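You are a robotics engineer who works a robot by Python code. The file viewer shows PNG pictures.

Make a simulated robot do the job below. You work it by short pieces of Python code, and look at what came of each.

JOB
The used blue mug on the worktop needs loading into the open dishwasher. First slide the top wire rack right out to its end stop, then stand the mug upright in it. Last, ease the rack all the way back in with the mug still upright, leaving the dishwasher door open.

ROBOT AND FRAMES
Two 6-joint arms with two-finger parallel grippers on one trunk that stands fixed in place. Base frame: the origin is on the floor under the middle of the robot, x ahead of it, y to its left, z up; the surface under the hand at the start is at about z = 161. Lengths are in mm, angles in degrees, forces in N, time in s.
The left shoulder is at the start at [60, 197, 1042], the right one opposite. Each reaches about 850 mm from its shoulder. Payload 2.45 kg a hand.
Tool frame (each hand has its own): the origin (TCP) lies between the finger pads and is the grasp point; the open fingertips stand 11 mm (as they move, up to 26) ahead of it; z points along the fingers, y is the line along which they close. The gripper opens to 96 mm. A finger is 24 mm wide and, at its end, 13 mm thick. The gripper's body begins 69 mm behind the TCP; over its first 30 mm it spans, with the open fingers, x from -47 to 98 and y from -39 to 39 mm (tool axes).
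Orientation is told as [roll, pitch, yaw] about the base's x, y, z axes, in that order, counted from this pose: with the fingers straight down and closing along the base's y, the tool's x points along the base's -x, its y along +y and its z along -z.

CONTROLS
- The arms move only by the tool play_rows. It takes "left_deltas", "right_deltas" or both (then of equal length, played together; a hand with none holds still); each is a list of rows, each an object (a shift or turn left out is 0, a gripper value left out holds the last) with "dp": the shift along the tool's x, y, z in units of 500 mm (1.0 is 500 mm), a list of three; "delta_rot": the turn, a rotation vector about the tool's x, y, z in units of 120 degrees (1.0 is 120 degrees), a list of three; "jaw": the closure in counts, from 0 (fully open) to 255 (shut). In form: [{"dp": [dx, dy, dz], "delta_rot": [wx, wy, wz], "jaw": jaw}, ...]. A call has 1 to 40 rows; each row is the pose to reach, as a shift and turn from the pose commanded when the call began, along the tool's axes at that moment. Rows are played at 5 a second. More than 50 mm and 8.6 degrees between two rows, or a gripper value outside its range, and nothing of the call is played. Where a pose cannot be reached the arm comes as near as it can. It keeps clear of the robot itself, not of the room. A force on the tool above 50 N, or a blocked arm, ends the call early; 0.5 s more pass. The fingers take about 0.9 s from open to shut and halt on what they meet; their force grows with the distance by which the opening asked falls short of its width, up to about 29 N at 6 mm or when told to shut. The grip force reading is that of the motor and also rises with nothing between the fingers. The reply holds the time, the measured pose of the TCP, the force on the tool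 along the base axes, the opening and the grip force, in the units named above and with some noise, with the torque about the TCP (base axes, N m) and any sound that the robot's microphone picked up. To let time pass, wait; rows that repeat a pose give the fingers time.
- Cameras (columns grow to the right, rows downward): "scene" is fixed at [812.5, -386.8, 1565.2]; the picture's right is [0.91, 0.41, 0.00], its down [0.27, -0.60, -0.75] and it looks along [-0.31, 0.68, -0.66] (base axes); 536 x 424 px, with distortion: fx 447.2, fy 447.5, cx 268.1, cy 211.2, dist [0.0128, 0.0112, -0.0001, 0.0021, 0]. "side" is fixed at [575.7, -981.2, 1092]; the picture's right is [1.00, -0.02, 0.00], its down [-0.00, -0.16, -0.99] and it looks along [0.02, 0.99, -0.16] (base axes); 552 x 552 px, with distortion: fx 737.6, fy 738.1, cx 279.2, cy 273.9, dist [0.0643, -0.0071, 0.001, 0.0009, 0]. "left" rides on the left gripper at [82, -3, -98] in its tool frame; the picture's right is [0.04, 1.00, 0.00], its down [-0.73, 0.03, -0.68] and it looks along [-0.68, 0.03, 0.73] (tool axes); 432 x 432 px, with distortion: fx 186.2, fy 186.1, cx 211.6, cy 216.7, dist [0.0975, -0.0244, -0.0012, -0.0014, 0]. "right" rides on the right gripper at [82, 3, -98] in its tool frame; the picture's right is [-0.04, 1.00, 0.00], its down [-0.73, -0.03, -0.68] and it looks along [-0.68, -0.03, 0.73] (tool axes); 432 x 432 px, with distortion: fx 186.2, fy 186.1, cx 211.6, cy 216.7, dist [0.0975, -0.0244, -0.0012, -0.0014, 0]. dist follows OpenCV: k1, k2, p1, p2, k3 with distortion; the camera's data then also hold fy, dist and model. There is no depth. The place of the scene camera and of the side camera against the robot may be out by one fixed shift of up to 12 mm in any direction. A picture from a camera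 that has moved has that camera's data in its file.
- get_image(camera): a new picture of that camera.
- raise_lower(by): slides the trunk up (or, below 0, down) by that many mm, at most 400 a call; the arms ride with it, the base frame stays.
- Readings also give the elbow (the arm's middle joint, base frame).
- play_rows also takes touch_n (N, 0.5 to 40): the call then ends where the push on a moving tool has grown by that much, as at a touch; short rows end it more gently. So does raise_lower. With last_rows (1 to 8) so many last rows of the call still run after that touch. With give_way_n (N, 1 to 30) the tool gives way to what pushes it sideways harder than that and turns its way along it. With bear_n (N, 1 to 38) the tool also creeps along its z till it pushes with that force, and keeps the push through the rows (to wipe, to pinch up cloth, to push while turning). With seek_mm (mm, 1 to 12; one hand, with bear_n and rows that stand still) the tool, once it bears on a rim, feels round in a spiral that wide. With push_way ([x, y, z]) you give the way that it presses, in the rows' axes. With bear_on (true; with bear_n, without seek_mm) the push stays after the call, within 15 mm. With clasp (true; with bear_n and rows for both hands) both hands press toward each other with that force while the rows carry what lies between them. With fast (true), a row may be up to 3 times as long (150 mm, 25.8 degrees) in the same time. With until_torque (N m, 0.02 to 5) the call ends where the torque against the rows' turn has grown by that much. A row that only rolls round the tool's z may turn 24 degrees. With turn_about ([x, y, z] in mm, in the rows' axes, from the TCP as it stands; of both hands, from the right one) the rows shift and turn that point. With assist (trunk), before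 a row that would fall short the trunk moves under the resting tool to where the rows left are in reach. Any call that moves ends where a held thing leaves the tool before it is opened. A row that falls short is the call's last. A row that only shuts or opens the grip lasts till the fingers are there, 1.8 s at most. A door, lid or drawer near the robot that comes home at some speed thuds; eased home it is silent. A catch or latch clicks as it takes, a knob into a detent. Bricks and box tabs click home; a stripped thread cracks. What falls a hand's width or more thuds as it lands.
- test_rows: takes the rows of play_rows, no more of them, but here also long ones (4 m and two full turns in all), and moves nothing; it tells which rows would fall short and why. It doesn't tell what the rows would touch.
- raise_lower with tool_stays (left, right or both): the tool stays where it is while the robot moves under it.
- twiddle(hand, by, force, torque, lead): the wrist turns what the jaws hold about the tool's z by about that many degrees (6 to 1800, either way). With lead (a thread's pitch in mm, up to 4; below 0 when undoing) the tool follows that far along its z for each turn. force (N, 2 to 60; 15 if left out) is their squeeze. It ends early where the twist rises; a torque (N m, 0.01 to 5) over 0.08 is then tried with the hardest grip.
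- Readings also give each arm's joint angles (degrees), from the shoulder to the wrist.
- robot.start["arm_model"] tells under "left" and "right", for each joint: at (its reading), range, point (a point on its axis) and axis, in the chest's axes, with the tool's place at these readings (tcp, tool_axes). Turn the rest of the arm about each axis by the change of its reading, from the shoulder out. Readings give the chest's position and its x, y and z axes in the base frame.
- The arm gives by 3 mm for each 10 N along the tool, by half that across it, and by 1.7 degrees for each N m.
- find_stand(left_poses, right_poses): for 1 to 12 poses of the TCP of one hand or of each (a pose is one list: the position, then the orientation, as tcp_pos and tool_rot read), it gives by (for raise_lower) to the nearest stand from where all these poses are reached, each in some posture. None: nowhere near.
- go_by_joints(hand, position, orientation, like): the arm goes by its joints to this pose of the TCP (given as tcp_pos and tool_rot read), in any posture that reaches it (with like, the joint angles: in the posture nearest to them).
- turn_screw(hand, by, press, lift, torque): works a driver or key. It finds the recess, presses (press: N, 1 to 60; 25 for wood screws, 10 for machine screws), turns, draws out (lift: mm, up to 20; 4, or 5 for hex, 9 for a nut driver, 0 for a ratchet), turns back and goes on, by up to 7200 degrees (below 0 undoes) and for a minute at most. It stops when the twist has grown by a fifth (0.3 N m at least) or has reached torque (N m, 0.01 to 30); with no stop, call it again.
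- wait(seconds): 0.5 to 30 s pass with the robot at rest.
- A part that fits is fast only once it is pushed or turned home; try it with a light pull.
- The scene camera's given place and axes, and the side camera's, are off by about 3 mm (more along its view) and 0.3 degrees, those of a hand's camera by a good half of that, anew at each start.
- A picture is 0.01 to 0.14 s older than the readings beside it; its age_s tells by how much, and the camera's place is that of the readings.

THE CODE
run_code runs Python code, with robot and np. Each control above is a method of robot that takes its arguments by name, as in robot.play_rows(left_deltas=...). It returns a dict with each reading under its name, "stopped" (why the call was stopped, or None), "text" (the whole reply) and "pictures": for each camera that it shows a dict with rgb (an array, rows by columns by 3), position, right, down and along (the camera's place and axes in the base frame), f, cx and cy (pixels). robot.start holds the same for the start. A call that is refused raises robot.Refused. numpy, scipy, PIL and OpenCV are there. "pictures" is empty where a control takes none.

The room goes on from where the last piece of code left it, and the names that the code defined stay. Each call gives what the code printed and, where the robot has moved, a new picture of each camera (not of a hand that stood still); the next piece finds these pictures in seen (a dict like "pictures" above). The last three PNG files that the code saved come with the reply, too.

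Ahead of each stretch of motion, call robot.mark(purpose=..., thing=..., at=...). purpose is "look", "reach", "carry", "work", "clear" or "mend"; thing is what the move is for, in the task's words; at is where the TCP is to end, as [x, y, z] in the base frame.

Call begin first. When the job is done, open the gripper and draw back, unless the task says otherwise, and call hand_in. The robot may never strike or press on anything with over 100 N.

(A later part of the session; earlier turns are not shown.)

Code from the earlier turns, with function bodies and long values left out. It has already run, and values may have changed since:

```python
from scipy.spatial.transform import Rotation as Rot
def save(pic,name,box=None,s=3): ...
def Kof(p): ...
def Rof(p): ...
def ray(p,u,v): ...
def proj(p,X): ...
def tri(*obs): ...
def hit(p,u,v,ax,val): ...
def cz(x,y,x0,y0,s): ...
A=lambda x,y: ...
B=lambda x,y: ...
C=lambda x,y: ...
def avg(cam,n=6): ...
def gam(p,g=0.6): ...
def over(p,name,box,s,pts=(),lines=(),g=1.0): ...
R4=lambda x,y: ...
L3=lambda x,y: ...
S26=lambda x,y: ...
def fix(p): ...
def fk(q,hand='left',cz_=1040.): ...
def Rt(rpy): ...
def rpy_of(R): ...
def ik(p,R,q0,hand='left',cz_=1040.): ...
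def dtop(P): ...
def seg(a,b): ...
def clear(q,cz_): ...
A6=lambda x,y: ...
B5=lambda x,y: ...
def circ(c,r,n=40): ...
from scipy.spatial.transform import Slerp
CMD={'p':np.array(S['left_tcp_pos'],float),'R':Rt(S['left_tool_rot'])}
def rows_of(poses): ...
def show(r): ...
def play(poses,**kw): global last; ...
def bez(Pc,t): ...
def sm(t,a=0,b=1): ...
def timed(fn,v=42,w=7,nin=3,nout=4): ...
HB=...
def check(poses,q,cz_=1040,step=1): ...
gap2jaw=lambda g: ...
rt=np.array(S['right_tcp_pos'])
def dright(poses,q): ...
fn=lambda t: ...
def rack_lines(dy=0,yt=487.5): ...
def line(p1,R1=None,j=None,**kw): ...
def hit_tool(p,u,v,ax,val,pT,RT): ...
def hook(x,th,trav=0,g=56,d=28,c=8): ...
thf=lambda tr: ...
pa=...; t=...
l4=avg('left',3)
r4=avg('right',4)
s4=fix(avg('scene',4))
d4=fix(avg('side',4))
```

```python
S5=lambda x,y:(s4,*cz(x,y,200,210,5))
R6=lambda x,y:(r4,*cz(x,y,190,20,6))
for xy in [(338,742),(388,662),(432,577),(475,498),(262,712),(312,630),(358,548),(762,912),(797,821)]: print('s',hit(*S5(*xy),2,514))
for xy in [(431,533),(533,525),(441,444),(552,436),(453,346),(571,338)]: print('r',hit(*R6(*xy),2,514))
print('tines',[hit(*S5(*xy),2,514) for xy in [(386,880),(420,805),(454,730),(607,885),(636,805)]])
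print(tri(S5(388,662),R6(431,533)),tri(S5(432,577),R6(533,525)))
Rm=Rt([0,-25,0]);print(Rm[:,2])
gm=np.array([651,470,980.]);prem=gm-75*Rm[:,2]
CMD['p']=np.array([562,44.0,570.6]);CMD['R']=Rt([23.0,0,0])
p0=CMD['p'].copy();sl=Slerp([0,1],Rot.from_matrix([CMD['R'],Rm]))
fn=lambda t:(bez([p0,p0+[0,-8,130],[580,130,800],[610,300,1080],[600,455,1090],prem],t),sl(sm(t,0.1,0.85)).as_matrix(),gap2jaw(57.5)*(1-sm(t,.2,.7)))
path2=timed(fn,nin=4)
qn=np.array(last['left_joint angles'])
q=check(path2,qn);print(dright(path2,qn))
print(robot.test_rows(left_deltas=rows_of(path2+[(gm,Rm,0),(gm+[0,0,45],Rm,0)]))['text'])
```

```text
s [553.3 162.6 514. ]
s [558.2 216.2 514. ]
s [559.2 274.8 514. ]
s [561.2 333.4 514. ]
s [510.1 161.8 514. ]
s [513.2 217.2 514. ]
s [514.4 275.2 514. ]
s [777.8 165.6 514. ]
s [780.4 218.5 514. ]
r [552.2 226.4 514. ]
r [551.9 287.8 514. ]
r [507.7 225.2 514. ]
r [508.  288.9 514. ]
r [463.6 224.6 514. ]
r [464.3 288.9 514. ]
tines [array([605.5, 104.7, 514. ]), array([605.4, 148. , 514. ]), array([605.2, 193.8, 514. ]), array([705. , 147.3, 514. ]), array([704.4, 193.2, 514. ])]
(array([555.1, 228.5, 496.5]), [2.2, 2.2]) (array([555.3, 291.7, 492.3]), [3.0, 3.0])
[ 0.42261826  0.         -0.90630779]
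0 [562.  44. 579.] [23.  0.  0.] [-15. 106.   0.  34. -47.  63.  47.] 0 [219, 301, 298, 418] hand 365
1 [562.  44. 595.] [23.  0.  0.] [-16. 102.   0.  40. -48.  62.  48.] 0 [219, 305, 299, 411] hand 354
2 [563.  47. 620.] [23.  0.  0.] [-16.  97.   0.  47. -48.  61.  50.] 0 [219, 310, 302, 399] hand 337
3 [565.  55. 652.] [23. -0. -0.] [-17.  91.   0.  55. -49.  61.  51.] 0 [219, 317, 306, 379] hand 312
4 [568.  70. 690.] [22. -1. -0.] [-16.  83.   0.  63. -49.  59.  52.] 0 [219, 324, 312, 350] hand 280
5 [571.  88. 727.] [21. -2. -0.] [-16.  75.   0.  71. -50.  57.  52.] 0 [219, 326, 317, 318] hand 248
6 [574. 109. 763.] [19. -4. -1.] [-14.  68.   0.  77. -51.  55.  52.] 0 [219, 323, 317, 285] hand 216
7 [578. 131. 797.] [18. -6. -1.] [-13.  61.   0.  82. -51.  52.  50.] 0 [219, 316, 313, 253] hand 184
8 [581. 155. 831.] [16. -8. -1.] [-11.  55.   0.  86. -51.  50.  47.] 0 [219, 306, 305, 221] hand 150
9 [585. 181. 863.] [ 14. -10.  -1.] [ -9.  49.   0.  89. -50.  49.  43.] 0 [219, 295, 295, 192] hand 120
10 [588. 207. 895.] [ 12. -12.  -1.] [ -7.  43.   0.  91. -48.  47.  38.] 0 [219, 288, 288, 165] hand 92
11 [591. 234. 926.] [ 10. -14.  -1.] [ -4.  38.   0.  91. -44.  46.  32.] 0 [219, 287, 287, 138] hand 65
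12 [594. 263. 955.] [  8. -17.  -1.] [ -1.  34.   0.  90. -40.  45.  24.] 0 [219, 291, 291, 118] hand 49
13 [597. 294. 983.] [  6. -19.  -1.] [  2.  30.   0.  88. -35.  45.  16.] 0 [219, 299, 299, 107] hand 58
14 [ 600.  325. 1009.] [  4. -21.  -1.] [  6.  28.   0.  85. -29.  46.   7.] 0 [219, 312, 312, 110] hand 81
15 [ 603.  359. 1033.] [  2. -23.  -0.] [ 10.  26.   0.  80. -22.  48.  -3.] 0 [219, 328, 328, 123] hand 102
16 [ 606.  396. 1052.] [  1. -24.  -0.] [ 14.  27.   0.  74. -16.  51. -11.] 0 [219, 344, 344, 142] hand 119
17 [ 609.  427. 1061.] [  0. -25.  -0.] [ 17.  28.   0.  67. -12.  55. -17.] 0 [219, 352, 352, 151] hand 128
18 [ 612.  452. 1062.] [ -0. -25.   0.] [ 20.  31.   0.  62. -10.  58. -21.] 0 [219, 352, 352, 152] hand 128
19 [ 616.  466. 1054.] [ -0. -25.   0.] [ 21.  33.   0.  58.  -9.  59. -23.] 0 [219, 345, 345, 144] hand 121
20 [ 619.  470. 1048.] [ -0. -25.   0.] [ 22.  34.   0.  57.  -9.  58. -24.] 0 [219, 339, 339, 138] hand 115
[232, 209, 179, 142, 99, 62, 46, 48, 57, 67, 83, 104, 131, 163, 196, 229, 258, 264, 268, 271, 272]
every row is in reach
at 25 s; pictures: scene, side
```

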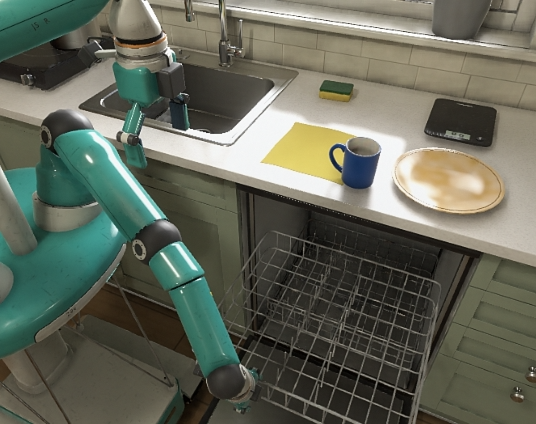

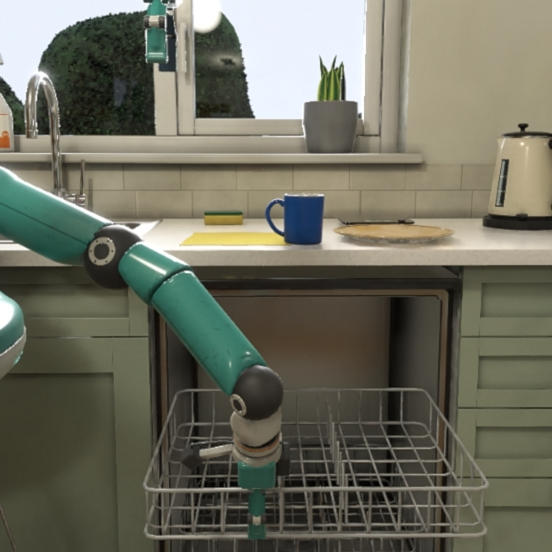

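```python
RH=np.array([rt+[x,y,z] for x in (-15,15) for y in (-72,-50,50,72) for z in (-11,10,35)]+[rt+[x,y,z] for x in (-105,-50,0,50) for y in (-45,0,45) for z in (70,130,220)])
fn=lambda t:(bez([p0,p0+[0,-8,150],[570,290,620],[600,180,900],[605,300,1120],[600,460,1090],prem],t),sl(sm(t,0.05,0.6)).as_matrix(),gap2jaw(57.5)*(1-sm(t,.4,.85)))
path2=timed(fn,nin=4)
q=check(path2,qn);print(dright(path2,qn))
print(robot.test_rows(left_deltas=rows_of(path2+[(gm,Rm,0),(gm+[0,0,45],Rm,0)]))['text'])
D38=lambda x,y:(d4,*cz(x,y,135,370,3.8))
for a,b in [((762,912),(969,517)),((857,953),(1073,517)),((828,735),(928,399)),((858,651),(913,399)),((885,573),(892,346))]:
    print(tri(S5(*a),D38(*b)))
```

```text
0 [562.  44. 579.] [23.  0.  0.] [-15. 106.   0.  34. -48.  63.  47.] 0 [219, 301, 298, 418] hand 365
1 [562.  46. 595.] [23.  0.  0.] [-16. 102.   0.  41. -48.  62.  49.] 0 [219, 304, 298, 409] hand 352
2 [563.  55. 618.] [23. -0. -0.] [-15.  96.   0.  49. -49.  60.  51.] 0 [219, 305, 297, 392] hand 331
3 [564.  77. 643.] [22. -1. -0.] [-14.  88.   0.  60. -52.  56.  53.] 0 [219, 303, 293, 360] hand 298
4 [567. 108. 670.] [20. -4. -1.] [-11.  80.   0.  72. -57.  50.  57.] 0 [219, 290, 284, 317] hand 256
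5 [570. 139. 698.] [17. -7. -1.] [ -8.  71.   0.  82. -62.  43.  60.] 0 [219, 270, 268, 274] hand 215
6 [574. 165. 730.] [ 13. -11.  -1.] [ -5.  64.   0.  90. -66.  38.  61.] 0 [219, 250, 249, 235] hand 174
7 [579. 188. 764.] [ 10. -14.  -1.] [ -3.  56.   0.  95. -68.  33.  60.] 0 [219, 231, 231, 201] hand 136
8 [582. 208. 800.] [  7. -17.  -1.] [ -1.  50.   0.  99. -67.  29.  57.] 0 [219, 216, 216, 172] hand 103
9 [586. 227. 837.] [  5. -20.  -1.] [  1.  43.   0. 101. -62.  26.  50.] 0 [219, 211, 211, 148] hand 78
10 [589. 245. 875.] [  3. -22.  -1.] [  3.  38.   0. 102. -53.  25.  39.] 0 [219, 218, 218, 127] hand 58
11 [593. 263. 912.] [  1. -24.  -0.] [  4.  33.   0. 100. -43.  26.  27.] 0 [219, 233, 233, 109] hand 39
12 [596. 283. 948.] [  0. -25.  -0.] [  6.  29.   0.  98. -34.  29.  16.] 0 [219, 255, 255, 97] hand 24
13 [598. 305. 983.] [ -0. -25.   0.] [  7.  27.   0.  93. -27.  35.   8.] 0 [219, 282, 282, 99] hand 50
14 [ 601.  331. 1015.] [ -0. -25.   0.] [  8.  25.   0.  87. -22.  41.   1.] 0 [219, 309, 309, 113] hand 82
15 [ 603.  361. 1043.] [ -0. -25.   0.] [ 11.  25.   0.  81. -18.  47.  -6.] 0 [219, 334, 334, 134] hand 110
16 [ 606.  397. 1063.] [ -0. -25.   0.] [ 14.  26.   0.  73. -15.  53. -12.] 0 [219, 354, 354, 153] hand 130
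17 [ 609.  430. 1069.] [ -0. -25.   0.] [ 17.  28.   0.  66. -12.  56. -18.] 0 [219, 360, 360, 159] hand 136
18 [ 612.  454. 1064.] [ -0. -25.   0.] [ 20.  31.   0.  61. -10.  58. -21.] 0 [219, 355, 355, 154] hand 131
19 [ 616.  467. 1055.] [ -0. -25.   0.] [ 21.  33.   0.  58.  -9.  59. -23.] 0 [219, 346, 346, 145] hand 122
20 [ 619.  470. 1048.] [ -0. -25.   0.] [ 22.  34.   0.  57.  -9.  58. -24.] 0 [219, 339, 339, 138] hand 115
[231, 207, 174, 136, 99, 85, 97, 112, 126, 137, 149, 159, 173, 191, 213, 237, 256, 261, 266, 269, 270]
every row is in reach
(array([779.3, 171.2, 502.3]), [2.0, 2.0])
(array([826. , 170.9, 502.1]), [1.2, 1.2])
(array([780.6, 275.6, 508.1]), [1.3, 1.3])
(array([783.5, 354.6, 472.6]), [1.0, 1.0])
(array([782.6, 408.8, 476.5]), [1.2, 1.2])
at 25 s; pictures: scene, side
```

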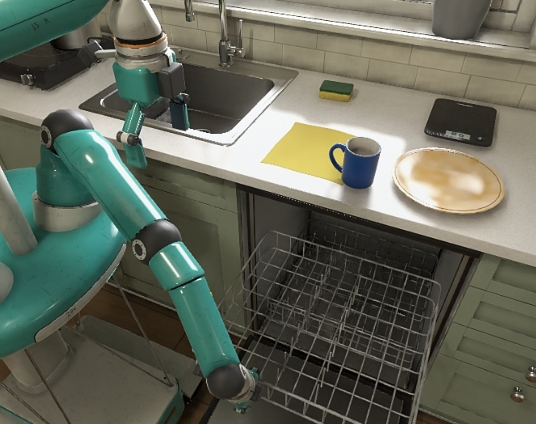

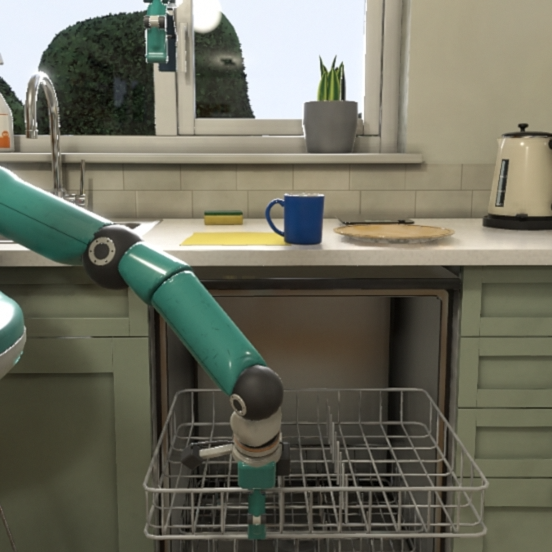

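```python
fn=lambda t:(bez([p0,p0+[0,-12,150],[570,325,600],[600,130,900],[605,270,1130],[600,460,1095],prem],t),sl(sm(t,0.03,0.55)).as_matrix(),gap2jaw(57.5)*(1-sm(t,.45,.85)))
path2=timed(fn,nin=4)
q=check(path2,qn);dr=dright(path2,qn);print(dr)
t=robot.test_rows(left_deltas=rows_of(path2))['text'];print(t)
hc=min(dtop(HB@R.T+p) for p,R,j in path2)
if t.startswith('every row') and min(dr)>=88 and hc>=38:
    robot.mark(purpose='reach',thing='blue mug',at=gm.tolist())
    r=play(path2)
    l5=avg('left',3);over(l5,'a.png',(100,100,330,330),4.5,lines=[circ([651,470,1004],39.5),circ([651,470,910],36)])
```

```text
0 [562.  44. 579.] [23.  0.  0.] [-15. 106.   0.  34. -47.  63.  47.] 0 [219, 301, 298, 418] hand 365
1 [562.  46. 594.] [23. -0. -0.] [-16. 102.   0.  40. -48.  62.  48.] 0 [219, 304, 298, 410] hand 353
2 [563.  55. 616.] [23. -0. -0.] [-15.  96.   0.  50. -50.  60.  51.] 0 [219, 305, 297, 392] hand 332
3 [564.  77. 639.] [21. -2. -0.] [-14.  88.   0.  61. -53.  54.  55.] 0 [219, 301, 291, 360] hand 300
4 [567. 108. 664.] [19. -5. -1.] [-11.  80.   0.  74. -59.  47.  59.] 0 [219, 286, 280, 317] hand 260
5 [570. 138. 691.] [15. -9. -1.] [ -7.  71.   0.  84. -65.  40.  63.] 0 [219, 264, 262, 274] hand 219
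6 [574. 163. 722.] [ 12. -13.  -1.] [ -4.  64.   0.  92. -71.  34.  66.] 0 [219, 243, 242, 236] hand 180
7 [578. 183. 756.] [  8. -16.  -1.] [ -2.  57.   0.  97. -74.  29.  67.] 0 [219, 225, 225, 204] hand 145
8 [582. 199. 792.] [  5. -20.  -1.] [ -0.  50.   0. 101. -74.  25.  64.] 0 [219, 212, 212, 180] hand 114
9 [586. 214. 829.] [  3. -22.  -1.] [  1.  44.   0. 103. -68.  22.  57.] 0 [219, 210, 210, 160] hand 90
10 [589. 228. 866.] [  1. -24.  -0.] [  2.  39.   0. 104. -59.  22.  46.] 0 [219, 217, 217, 144] hand 75
11 [592. 243. 903.] [  0. -25.  -0.] [  3.  34.   0. 102. -47.  24.  33.] 0 [219, 234, 234, 129] hand 59
12 [595. 260. 940.] [ -0. -25.   0.] [  3.  31.   0.  99. -38.  28.  23.] 0 [219, 256, 256, 116] hand 43
13 [597. 279. 974.] [ -0. -25.   0.] [  4.  28.   0.  96. -31.  33.  14.] 0 [219, 281, 281, 113] hand 47
14 [ 600.  303. 1007.] [ -0. -25.   0.] [  5.  26.   0.  91. -26.  39.   7.] 0 [219, 305, 305, 119] hand 73
15 [ 602.  330. 1035.] [ -0. -25.   0.] [  7.  25.   0.  85. -21.  44.  -0.] 0 [219, 329, 329, 132] hand 102
16 [ 604.  363. 1058.] [ -0. -25.   0.] [ 10.  25.   0.  78. -18.  50.  -7.] 0 [219, 349, 349, 148] hand 124
17 [ 607.  401. 1071.] [ -0. -25.   0.] [ 14.  26.   0.  71. -14.  54. -13.] 0 [219, 362, 362, 161] hand 138
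18 [ 610.  433. 1072.] [ -0. -25.   0.] [ 17.  29.   0.  64. -12.  57. -18.] 0 [219, 363, 363, 162] hand 139
19 [ 613.  455. 1065.] [ -0. -25.   0.] [ 20.  31.   0.  60. -10.  59. -21.] 0 [219, 356, 356, 155] hand 132
20 [ 617.  467. 1055.] [ -0. -25.   0.] [ 21.  33.   0.  58.  -9.  59. -23.] 0 [219, 346, 346, 145] hand 122
21 [ 619.  470. 1048.] [ -0. -25.   0.] [ 22.  34.   0.  57.  -9.  58. -24.] 0 [219, 339, 339, 138] hand 115
[231, 208, 175, 136, 101, 90, 102, 116, 127, 136, 142, 147, 154, 168, 188, 213, 240, 256, 262, 266, 269, 270]
every row is in reach
stopped: None
time_s: 29.5
left_tcp_pos: [616.8, 471.8, 1047.7]
left_tool_rot: [-0.3, -24.8, 0.1]
left_contact_force: [-0.1, -0.6, 0.0]
left_ft_torque: [0.03, -0.02, 0.01]
left_finger_gap: 95.6
left_grip_force: 0.1
left_joint angles: [21.9, 33.4, 0.0, 57.6, -8.7, 58.6, -23.8]
left_elbow: [262.1, 360.7, 1259.6]
left joints allow a turn about the tool's z of: [140.0, -190.0]
trunk travel left (down, up): [-517.0, 73.0]
chest position: [0.5, -0.0, 1040.0]
at 29 s; pictures: scene, left, side, a.png
```

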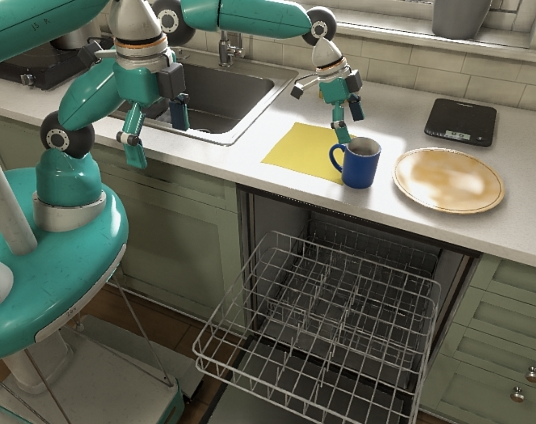

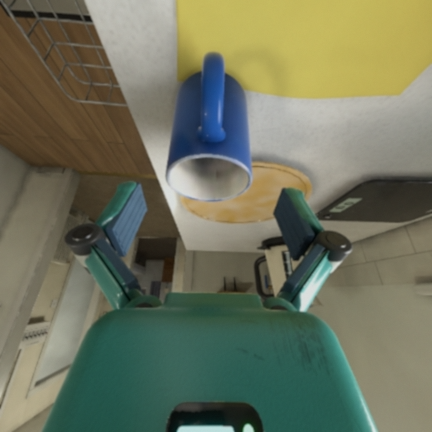

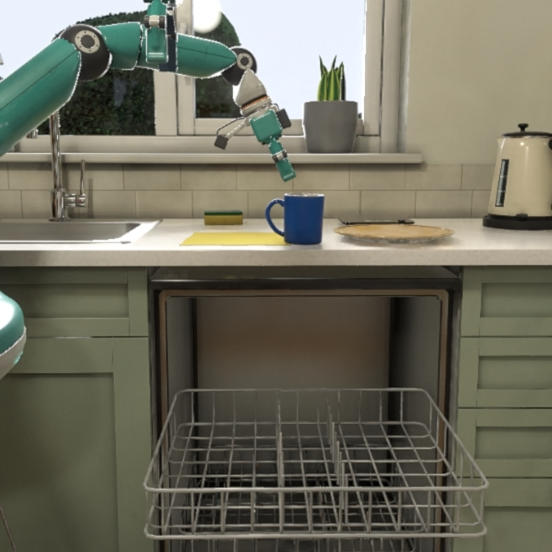

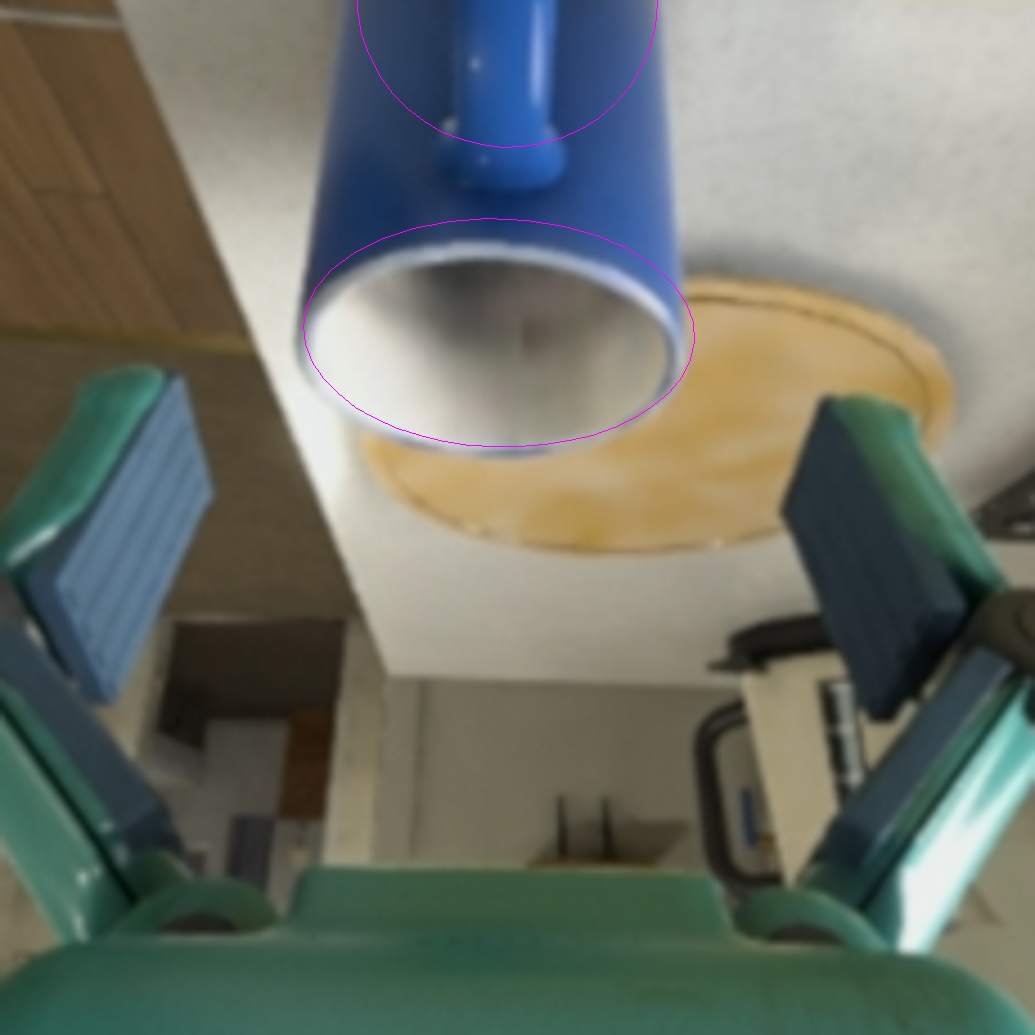

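```python
gm=np.array([653,467.8,981.])
robot.mark(purpose='reach',thing='blue mug',at=gm.tolist())
r=play(line(gm,j=0,v=18,nin=1,nout=3)+[(gm,Rm,255)])
d6=fix(avg('side',3));s6=fix(avg('scene',3));l6=avg('left',2)
over(d6,'a.png',(220,110,360,260),6);over(s6,'b.png',(290,70,410,200),7)
```

```text
stopped: None
time_s: 32.3
left_tcp_pos: [652.3, 466.7, 979.6]
left_tool_rot: [-0.3, -24.8, 0.2]
left_contact_force: [-0.5, 0.6, 1.8]
left_ft_torque: [-0.05, 0.01, -0.01]
left_finger_gap: 76.9
left_grip_force: 28.7
left_joint angles: [22.4, 42.4, 0.0, 54.4, -9.1, 52.9, -23.2]
left_elbow: [291.5, 362.3, 1219.1]
left joints allow a turn about the tool's z of: [150.0, -190.0]
trunk travel left (down, up): [-517.0, 73.0]
chest position: [0.5, -0.0, 1040.0]
at 32 s; pictures: scene, left, side, a.png, b.png
```

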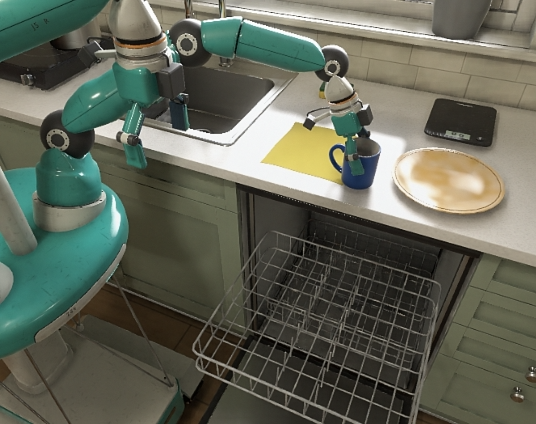

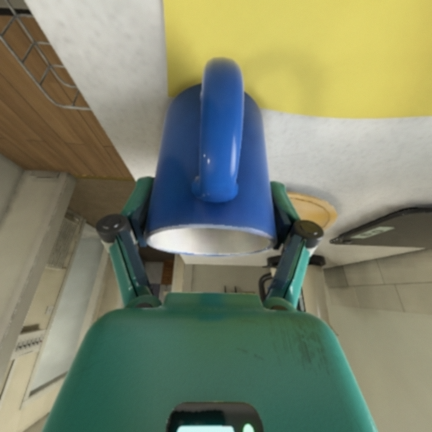

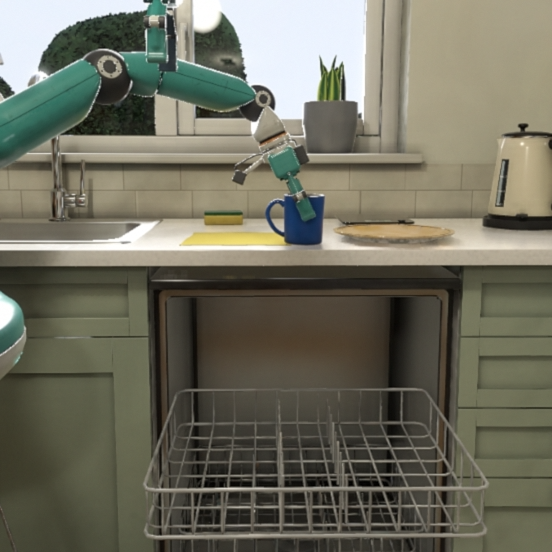

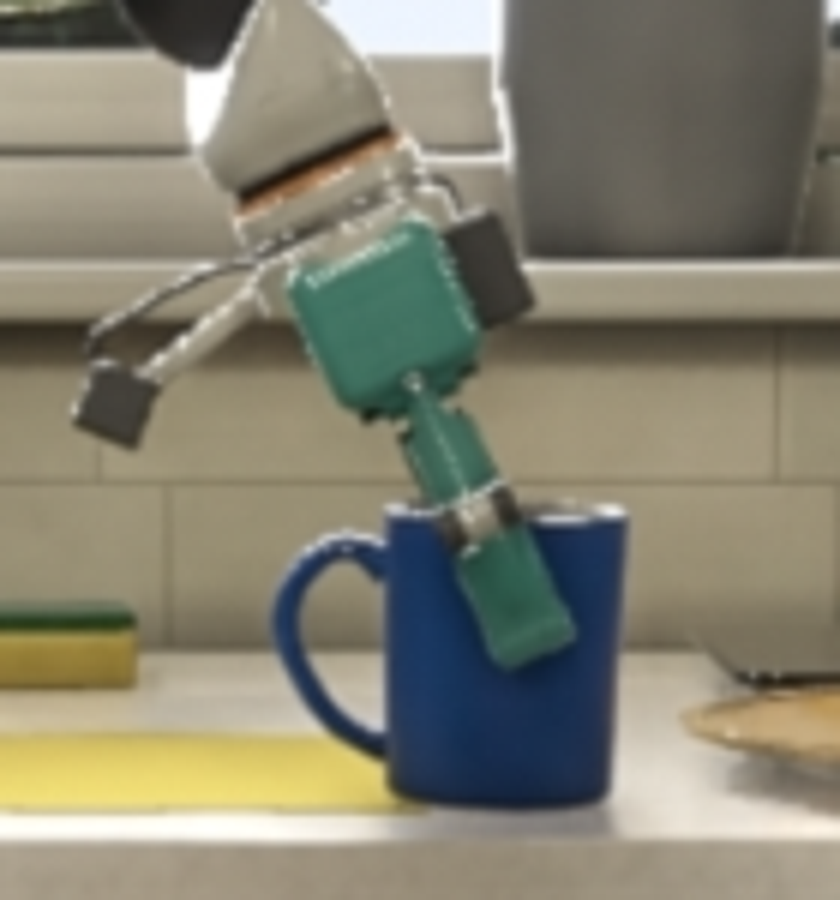

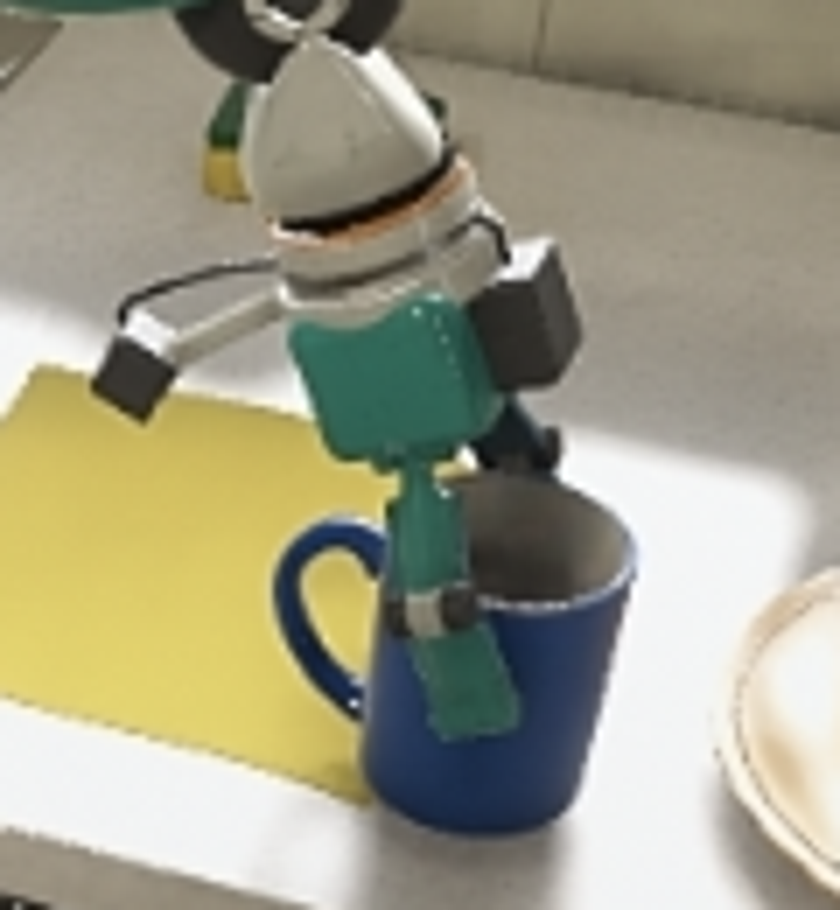

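```python
r6=avg('right',4)
from scipy.ndimage import map_coordinates, gaussian_filter
def ridge(p):
    g=np.asarray(p['rgb'],float).mean(2); return gaussian_filter(g,.6)-gaussian_filter(g,2.5)
RD=[(p,ridge(p)) for p in (s6,d6,r6)]
def score(X,use=(0,1)):
    return sum(map_coordinates(RD[i][1],proj(RD[i][0],X)[:,::-1].T,order=1).mean() for i in use)
xs=np.linspace(425,880,120)
best=[]
for z in np.arange(494,520,1.):
  for y0 in np.arange(200,250,1.):
    for dy in (56,57,58,59,60):
      X=np.array([[x,y0+k*dy,z] for k in range(-2,5) for x in xs[::2]])
      best.append((score(X),z,y0,dy))
best.sort(reverse=True);print(best[:5])
_,zf,y0,dy=best[0]
GL=[np.linspace([400,y0+k*dy,zf],[900,y0+k*dy,zf],10) for k in range(-2,5)]
place=np.array([531,y0-dy/2,zf+3+70.])
GL+=[circ([531,place[1],zf+3],36)]
over(s6,'a.png',(180,210,460,424),4.5,lines=GL,g=.6)
over(d6,'b.png',(135,370,500,552),3.8,lines=GL,g=.7)
above=place+[0,0,28]
p0=CMD['p'].copy()
fn=lambda t:(bez([p0,p0+[0,0,110],[620,330,1120],[560,170,1060],[531,205,850],above+[0,0,130],above],t),Rm,None)
path3=timed(fn,v=36,nin=4,nout=5)
qn=np.array(last['left_joint angles'])
q=check(path3+[(place,Rm,None)],qn);print(dright(path3+[(place,Rm,None)],qn))
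print([round(dtop([p+[0,y,z] for y in (-40,0,40) for z in (-70,-35,0,25)])) for p,_,_ in path3])
print(robot.test_rows(left_deltas=rows_of(path3+[(place,Rm,None)]))['text'])
```

```text
[(np.float64(53.36508674942), np.float64(505.0), np.float64(226.0), 60), (np.float64(52.41099594607167), np.float64(506.0), np.float64(225.0), 60), (np.float64(51.89233585122537), np.float64(505.0), np.float64(225.0), 60), (np.float64(51.558251295210304), np.float64(504.0), np.float64(227.0), 60), (np.float64(50.92208961831925), np.float64(506.0), np.float64(224.0), 60)]
0 [653. 468. 988.] [  0. -25.   0.] [ 22.  42.   0.  53.  -9.  54. -23.] 0 [218, 279, 279, 78] hand 55
1 [ 652.  465. 1002.] [  0. -25.   0.] [ 22.  42.   0.  52.  -9.  56. -23.] 0 [218, 293, 293, 92] hand 69
2 [ 650.  458. 1022.] [  0. -25.   0.] [ 20.  40.   0.  51. -10.  58. -22.] 0 [219, 313, 313, 112] hand 89
3 [ 646.  440. 1044.] [  0. -25.   0.] [ 18.  37.   0.  54. -11.  59. -19.] 0 [219, 335, 335, 134] hand 111
4 [ 637.  410. 1061.] [  0. -25.   0.] [ 14.  33.   0.  60. -13.  58. -15.] 0 [219, 352, 352, 151] hand 128
5 [ 626.  376. 1066.] [  0. -25.   0.] [ 11.  29.   0.  69. -16.  54.  -9.] 0 [219, 357, 357, 156] hand 133
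6 [ 614.  343. 1062.] [  0. -25.   0.] [  8.  26.   0.  77. -19.  51.  -3.] 0 [219, 354, 354, 155] hand 128
7 [ 602.  311. 1049.] [  0. -25.   0.] [  5.  24.   0.  85. -23.  46.   3.] 0 [219, 345, 345, 151] hand 115
8 [ 590.  284. 1029.] [  0. -25.   0.] [  2.  23.   0.  92. -27.  41.  10.] 0 [219, 331, 331, 148] hand 97
9 [ 579.  261. 1003.] [  0. -25.   0.] [  1.  23.   0.  98. -31.  36.  17.] 0 [219, 314, 314, 145] hand 81
10 [570. 242. 974.] [  0. -25.   0.] [ -0.  24.   0. 104. -38.  31.  25.] 0 [219, 295, 295, 145] hand 72
11 [561. 228. 942.] [  0. -25.   0.] [ -1.  27.   0. 109. -46.  26.  35.] 0 [219, 274, 274, 147] hand 74
12 [554. 217. 909.] [  0. -25.   0.] [ -1.  30.   0. 112. -58.  22.  48.] 0 [219, 252, 252, 155] hand 85
13 [547. 210. 874.] [  0. -25.   0.] [  0.  33.   0. 115. -74.  19.  65.] 0 [219, 232, 232, 162] hand 92
14 [542. 204. 839.] [  0. -25.   0.] [  1.  38.   0. 117. -93.  18.  84.] 0 [219, 212, 212, 168] hand 98
15 [538. 201. 803.] [  0. -25.   0.] [   2.   43.    0.  117. -111.   18.  101.] 0 [219, 195, 195, 171] hand 107
16 [535. 199. 768.] [  0. -25.   0.] [   4.   48.    0.  117. -126.   20.  115.] 0 [219, 183, 183, 173] hand 125
17 [533. 198. 732.] [  0. -25.   0.] [   6.   54.    0.  115. -136.   23.  124.] 0 [219, 172, 173, 174] hand 133
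18 [532. 197. 696.] [  0. -25.   0.] [   7.   59.    0.  113. -143.   25.  130.] 0 [219, 161, 163, 175] hand 139
19 [531. 196. 666.] [  0. -25.   0.] [   9.   64.    0.  110. -147.   26.  133.] 0 [218, 152, 154, 176] hand 151
20 [531. 196. 642.] [  0. -25.   0.] [  10.   68.    0.  107. -150.   27.  134.] 0 [212, 144, 147, 179] hand 164
21 [531. 196. 624.] [  0. -25.   0.] [  11.   71.    0.  105. -151.   28.  135.] 0 [203, 138, 142, 183] hand 175
22 [531. 196. 612.] [  0. -25.   0.] [  12.   73.    0.  103. -152.   28.  136.] 0 [194, 134, 138, 187] hand 183
23 [531. 196. 606.] [  0. -25.   0.] [  12.   73.    0.  103. -153.   28.  136.] 0 [189, 132, 136, 189] hand 187
24 [531. 196. 578.] [  0. -25.   0.] [  13.   78.    0.   99. -154.   28.  136.] 0 [165, 123, 128, 201] hand 207
[272, 269, 264, 257, 249, 244, 224, 196, 170, 147, 129, 123, 125, 130, 138, 146, 155, 164, 174, 184, 192, 200, 206, 209, 226]
[8, 22, 42, 64, 81, 86, 82, 72, 68, 75, 90, 104, 115, 122, 128, 139, 157, 179, 205, 229, 248, 264, 274, 279]
every row is in reach
at 32 s; pictures: scene, side, a.png, b.png
```

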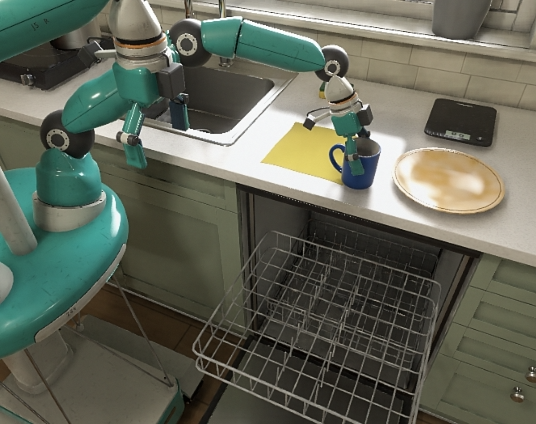

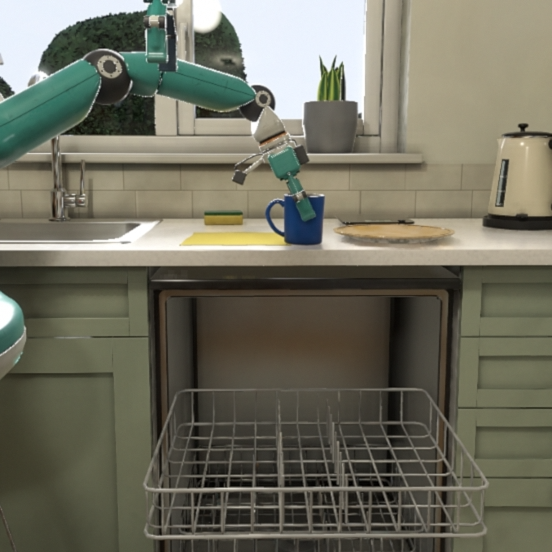

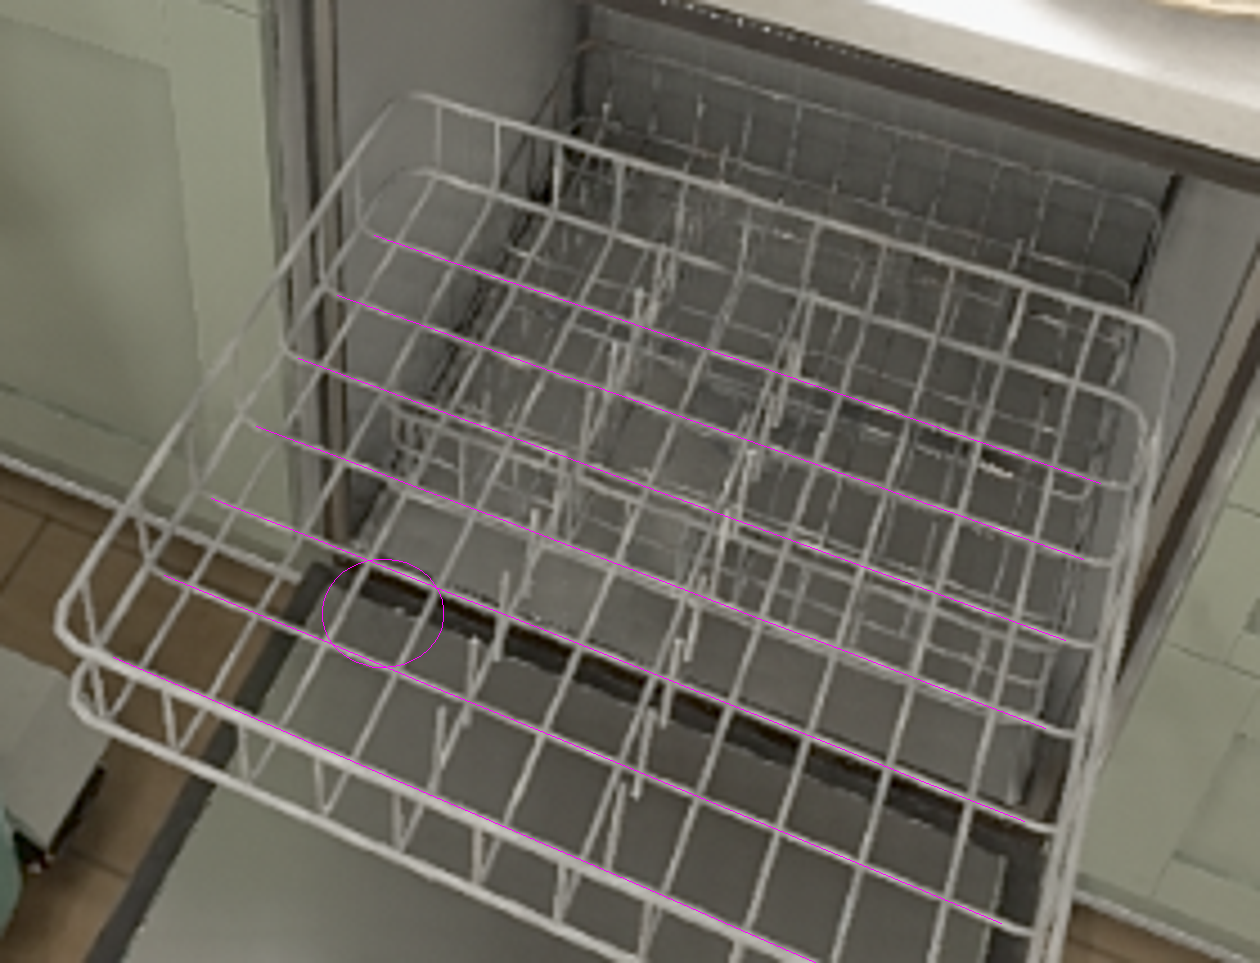

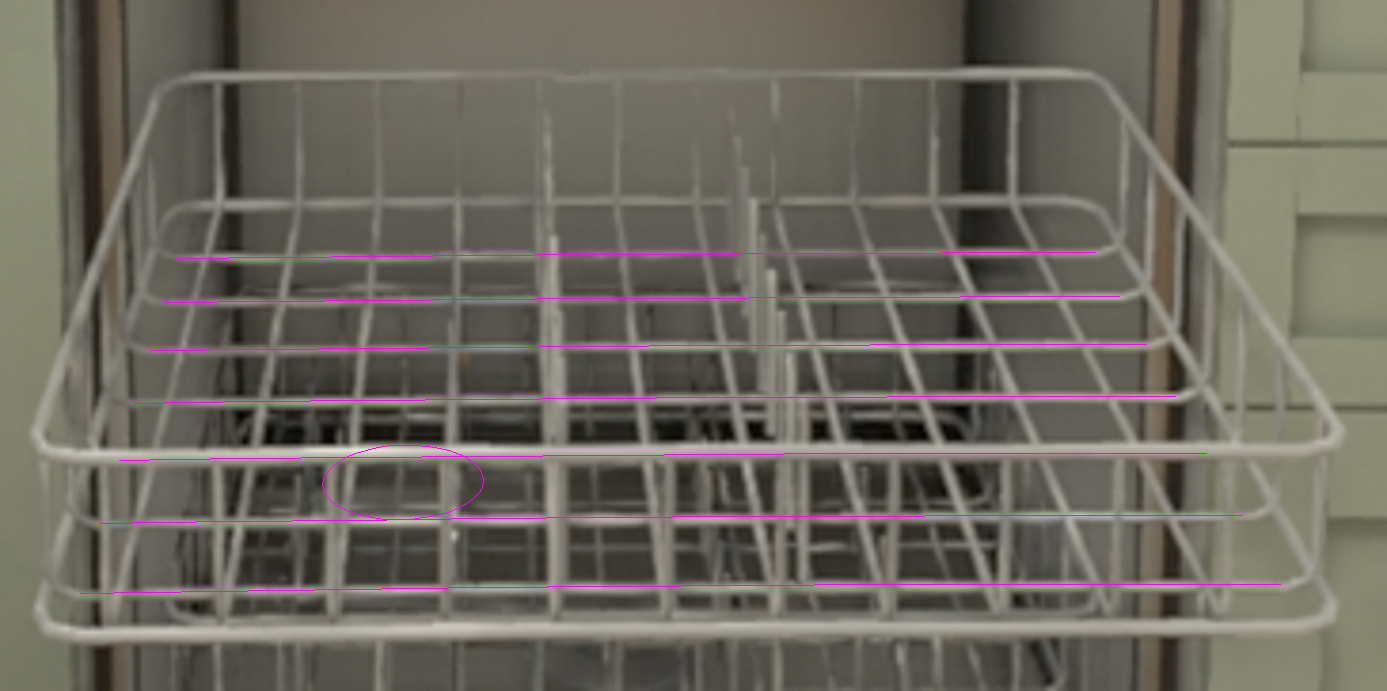

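```python
for YAW in (25,40):
    fn=lambda t:(bez([p0,p0+[0,0,105],[620,330,1090],[560,190,1040],[531,215,850],above+[0,0,130],above],t),Rt([0,-25,YAW*sm(t,.12,.75)]),None)
    path3=timed(fn,v=36,nin=4,nout=5);Rp=path3[-1][1]
    q=check(path3+[(place,Rp,None)],qn,step=2);print(dright(path3+[(place,Rp,None)],qn))
    print([round(dtop([p+[0,y,z] for y in (-40,0,40) for z in (-70,-35,0,25)])) for p,_,_ in path3])
    print(robot.test_rows(left_deltas=rows_of(path3+[(place,Rp,None)]))['text'])
```

```text
0 [653. 468. 988.] [  0. -25.   0.] [ 22.  42.   0.  53.  -9.  54. -23.] 0 [218, 279, 279, 78] hand 55
2 [ 650.  457. 1020.] [  0. -25.   0.] [ 20.  40.   0.  52. -10.  58. -22.] 0 [219, 311, 311, 110] hand 87
4 [ 635.  407. 1051.] [  0. -25.   1.] [ 14.  33.   0.  63. -14.  55. -13.] 0 [219, 342, 342, 141] hand 118
6 [ 613.  343. 1045.] [ -0. -25.   6.] [  7.  26.   0.  80. -24.  47.   6.] 0 [219, 338, 338, 138] hand 112
8 [ 589.  289. 1011.] [  0. -25.  12.] [  1.  24.   0.  94. -37.  40.  31.] 0 [219, 319, 319, 131] hand 79
10 [569. 250. 958.] [ -0. -25.  18.] [ -2.  27.   0. 105. -52.  35.  57.] 0 [219, 291, 291, 132] hand 61
12 [553. 225. 896.] [  0. -25.  22.] [ -4.  33.   0. 111. -71.  31.  83.] 0 [219, 261, 261, 147] hand 75
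14 [542. 210. 829.] [  0. -25.  25.] [ -3.  42.   0. 114. -91.  30. 108.] 0 [219, 234, 234, 167] hand 100
16 [535. 203. 761.] [ -0. -25.  25.] [  -1.   52.    0.  114. -109.   31.  127.] 0 [219, 214, 214, 188] hand 128
18 [532. 198. 692.] [ -0. -25.  25.] [   2.   62.    0.  110. -122.   33.  138.] 0 [219, 195, 196, 206] hand 146
20 [531. 196. 641.] [ -0. -25.  25.] [   5.   70.    0.  105. -128.   35.  143.] 0 [219, 180, 181, 218] hand 171
22 [531. 196. 612.] [ -0. -25.  25.] [   6.   75.    0.  101. -131.   35.  144.] 0 [210, 170, 173, 224] hand 189
24 [531. 196. 578.] [ -0. -25.  25.] [   8.   80.    0.   96. -133.   35.  145.] 0 [185, 159, 163, 236] hand 212
[272, 269, 264, 257, 249, 241, 215, 185, 157, 130, 113, 106, 106, 109, 114, 120, 127, 134, 143, 152, 163, 173, 180, 184, 203]
[8, 21, 40, 59, 71, 73, 65, 54, 53, 65, 82, 96, 107, 115, 123, 137, 157, 180, 207, 230, 250, 264, 274, 279]
every row is in reach
0 [653. 468. 988.] [  0. -25.   0.] [ 22.  42.   0.  53.  -9.  54. -23.] 0 [218, 279, 279, 78] hand 55
2 [ 650.  457. 1020.] [  0. -25.   0.] [ 20.  40.   0.  52. -10.  58. -22.] 0 [219, 311, 311, 110] hand 87
4 [ 635.  407. 1051.] [ -0. -25.   2.] [ 14.  33.   0.  63. -15.  55. -12.] 0 [219, 342, 342, 141] hand 118
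6 [ 613.  343. 1045.] [ -0. -25.   9.] [  7.  26.   0.  80. -26.  48.  12.] 0 [219, 339, 339, 138] hand 112
8 [ 589.  289. 1011.] [  0. -25.  19.] [ -0.  25.   0.  94. -41.  42.  42.] 0 [219, 323, 323, 131] hand 80
10 [569. 250. 958.] [  0. -25.  29.] [ -4.  29.   0. 103. -56.  40.  71.] 0 [219, 300, 300, 132] hand 63
12 [553. 225. 896.] [  0. -25.  36.] [ -6.  35.   0. 109. -69.  38.  96.] 0 [219, 275, 275, 147] hand 79
14 [542. 210. 829.] [ -0. -25.  40.] [ -6.  44.   0. 111. -82.  37. 116.] 0 [219, 252, 252, 168] hand 110
16 [535. 203. 761.] [  0. -25.  40.] [ -3.  54.   0. 110. -96.  36. 131.] 0 [219, 233, 233, 195] hand 130
18 [532. 198. 692.] [  0. -25.  40.] [  -1.   64.    0.  106. -108.   37.  142.] 0 [219, 214, 214, 219] hand 154
20 [531. 196. 641.] [  0. -25.  40.] [   2.   72.    0.  101. -114.   37.  146.] 0 [219, 198, 199, 236] hand 177
22 [531. 196. 612.] [  0. -25.  40.] [   3.   77.    0.   97. -116.   38.  148.] 0 [218, 190, 191, 244] hand 195
24 [531. 196. 578.] [  0. -25.  40.] [   5.   82.    0.   92. -118.   38.  148.] 0 [197, 179, 181, 255] hand 218
[272, 269, 264, 257, 249, 239, 211, 178, 147, 118, 99, 91, 90, 93, 97, 104, 110, 117, 125, 135, 147, 158, 166, 170, 192]
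[8, 21, 40, 59, 71, 73, 65, 54, 53, 65, 82, 96, 107, 115, 123, 137, 157, 180, 207, 230, 250, 264, 274, 279]
every row is in reach
at 32 s; pictures: scene, side
```

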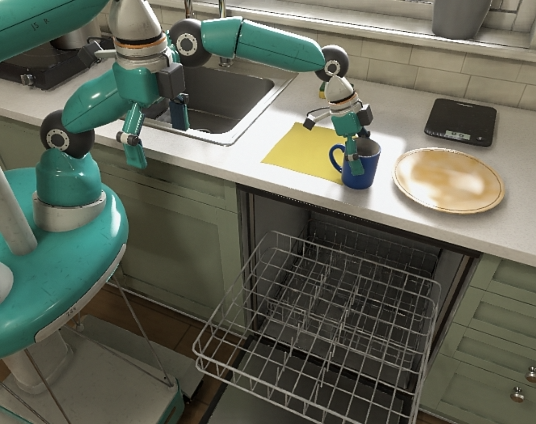

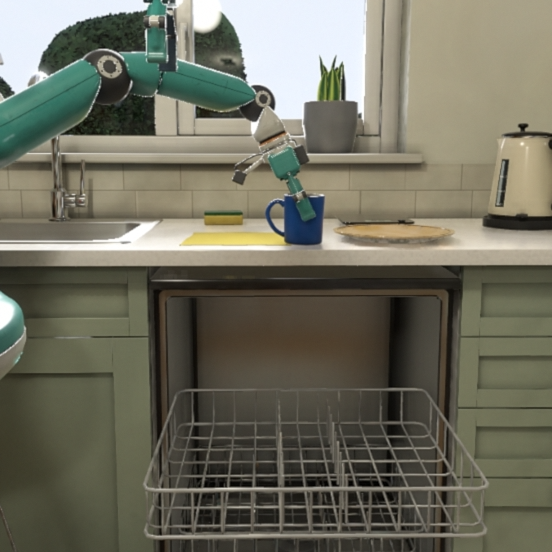

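```python
YAW=25
fn=lambda t:(bez([p0,p0+[0,0,105],[620,330,1090],[560,190,1040],[531,215,850],above+[0,0,130],above],t),Rt([0,-25,YAW*sm(t,.12,.75)]),None)
path3=timed(fn,v=36,nin=4,nout=5);Rp=path3[-1][1]
robot.mark(purpose='carry',thing='blue mug',at=place.round().tolist())
r=play(path3)
d7=fix(avg('side',3));s7=fix(avg('scene',3));l7=avg('left',2)
t7=np.array(r['left_tcp_pos']);ML=[circ(t7+[-1,0,24.4],39.5),circ(t7+[-1,0,-69.6],36)]
over(d7,'a.png',(160,330,330,520),5.5,lines=ML,g=.7);over(s7,'b.png',(190,250,340,400),6,lines=ML,g=.6)
over(l7,'c.png',(60,0,380,300),3,lines=GL+[np.linspace([x,80,509],[x,400,509],20) for x in (508.5,553.5)],g=.7)
```

```text
stopped: None
time_s: 37.4
left_tcp_pos: [529.5, 197.1, 605.1]
left_tool_rot: [-0.1, -24.7, 25.0]
left_contact_force: [0.4, 0.1, -2.6]
left_ft_torque: [0.01, -0.03, 0.0]
left_finger_gap: 76.9
left_grip_force: 28.6
left_joint angles: [6.5, 75.5, 0.0, 100.8, -131.4, 34.9, 144.8]
left_elbow: [391.7, 247.9, 1077.5]
left joints allow a turn about the tool's z of: [310.0, -20.0]
trunk travel left (down, up): [-517.0, 73.0]
chest position: [0.9, 0.1, 1040.0]
at 37 s; pictures: scene, left, side, a.png, b.png, c.png
```

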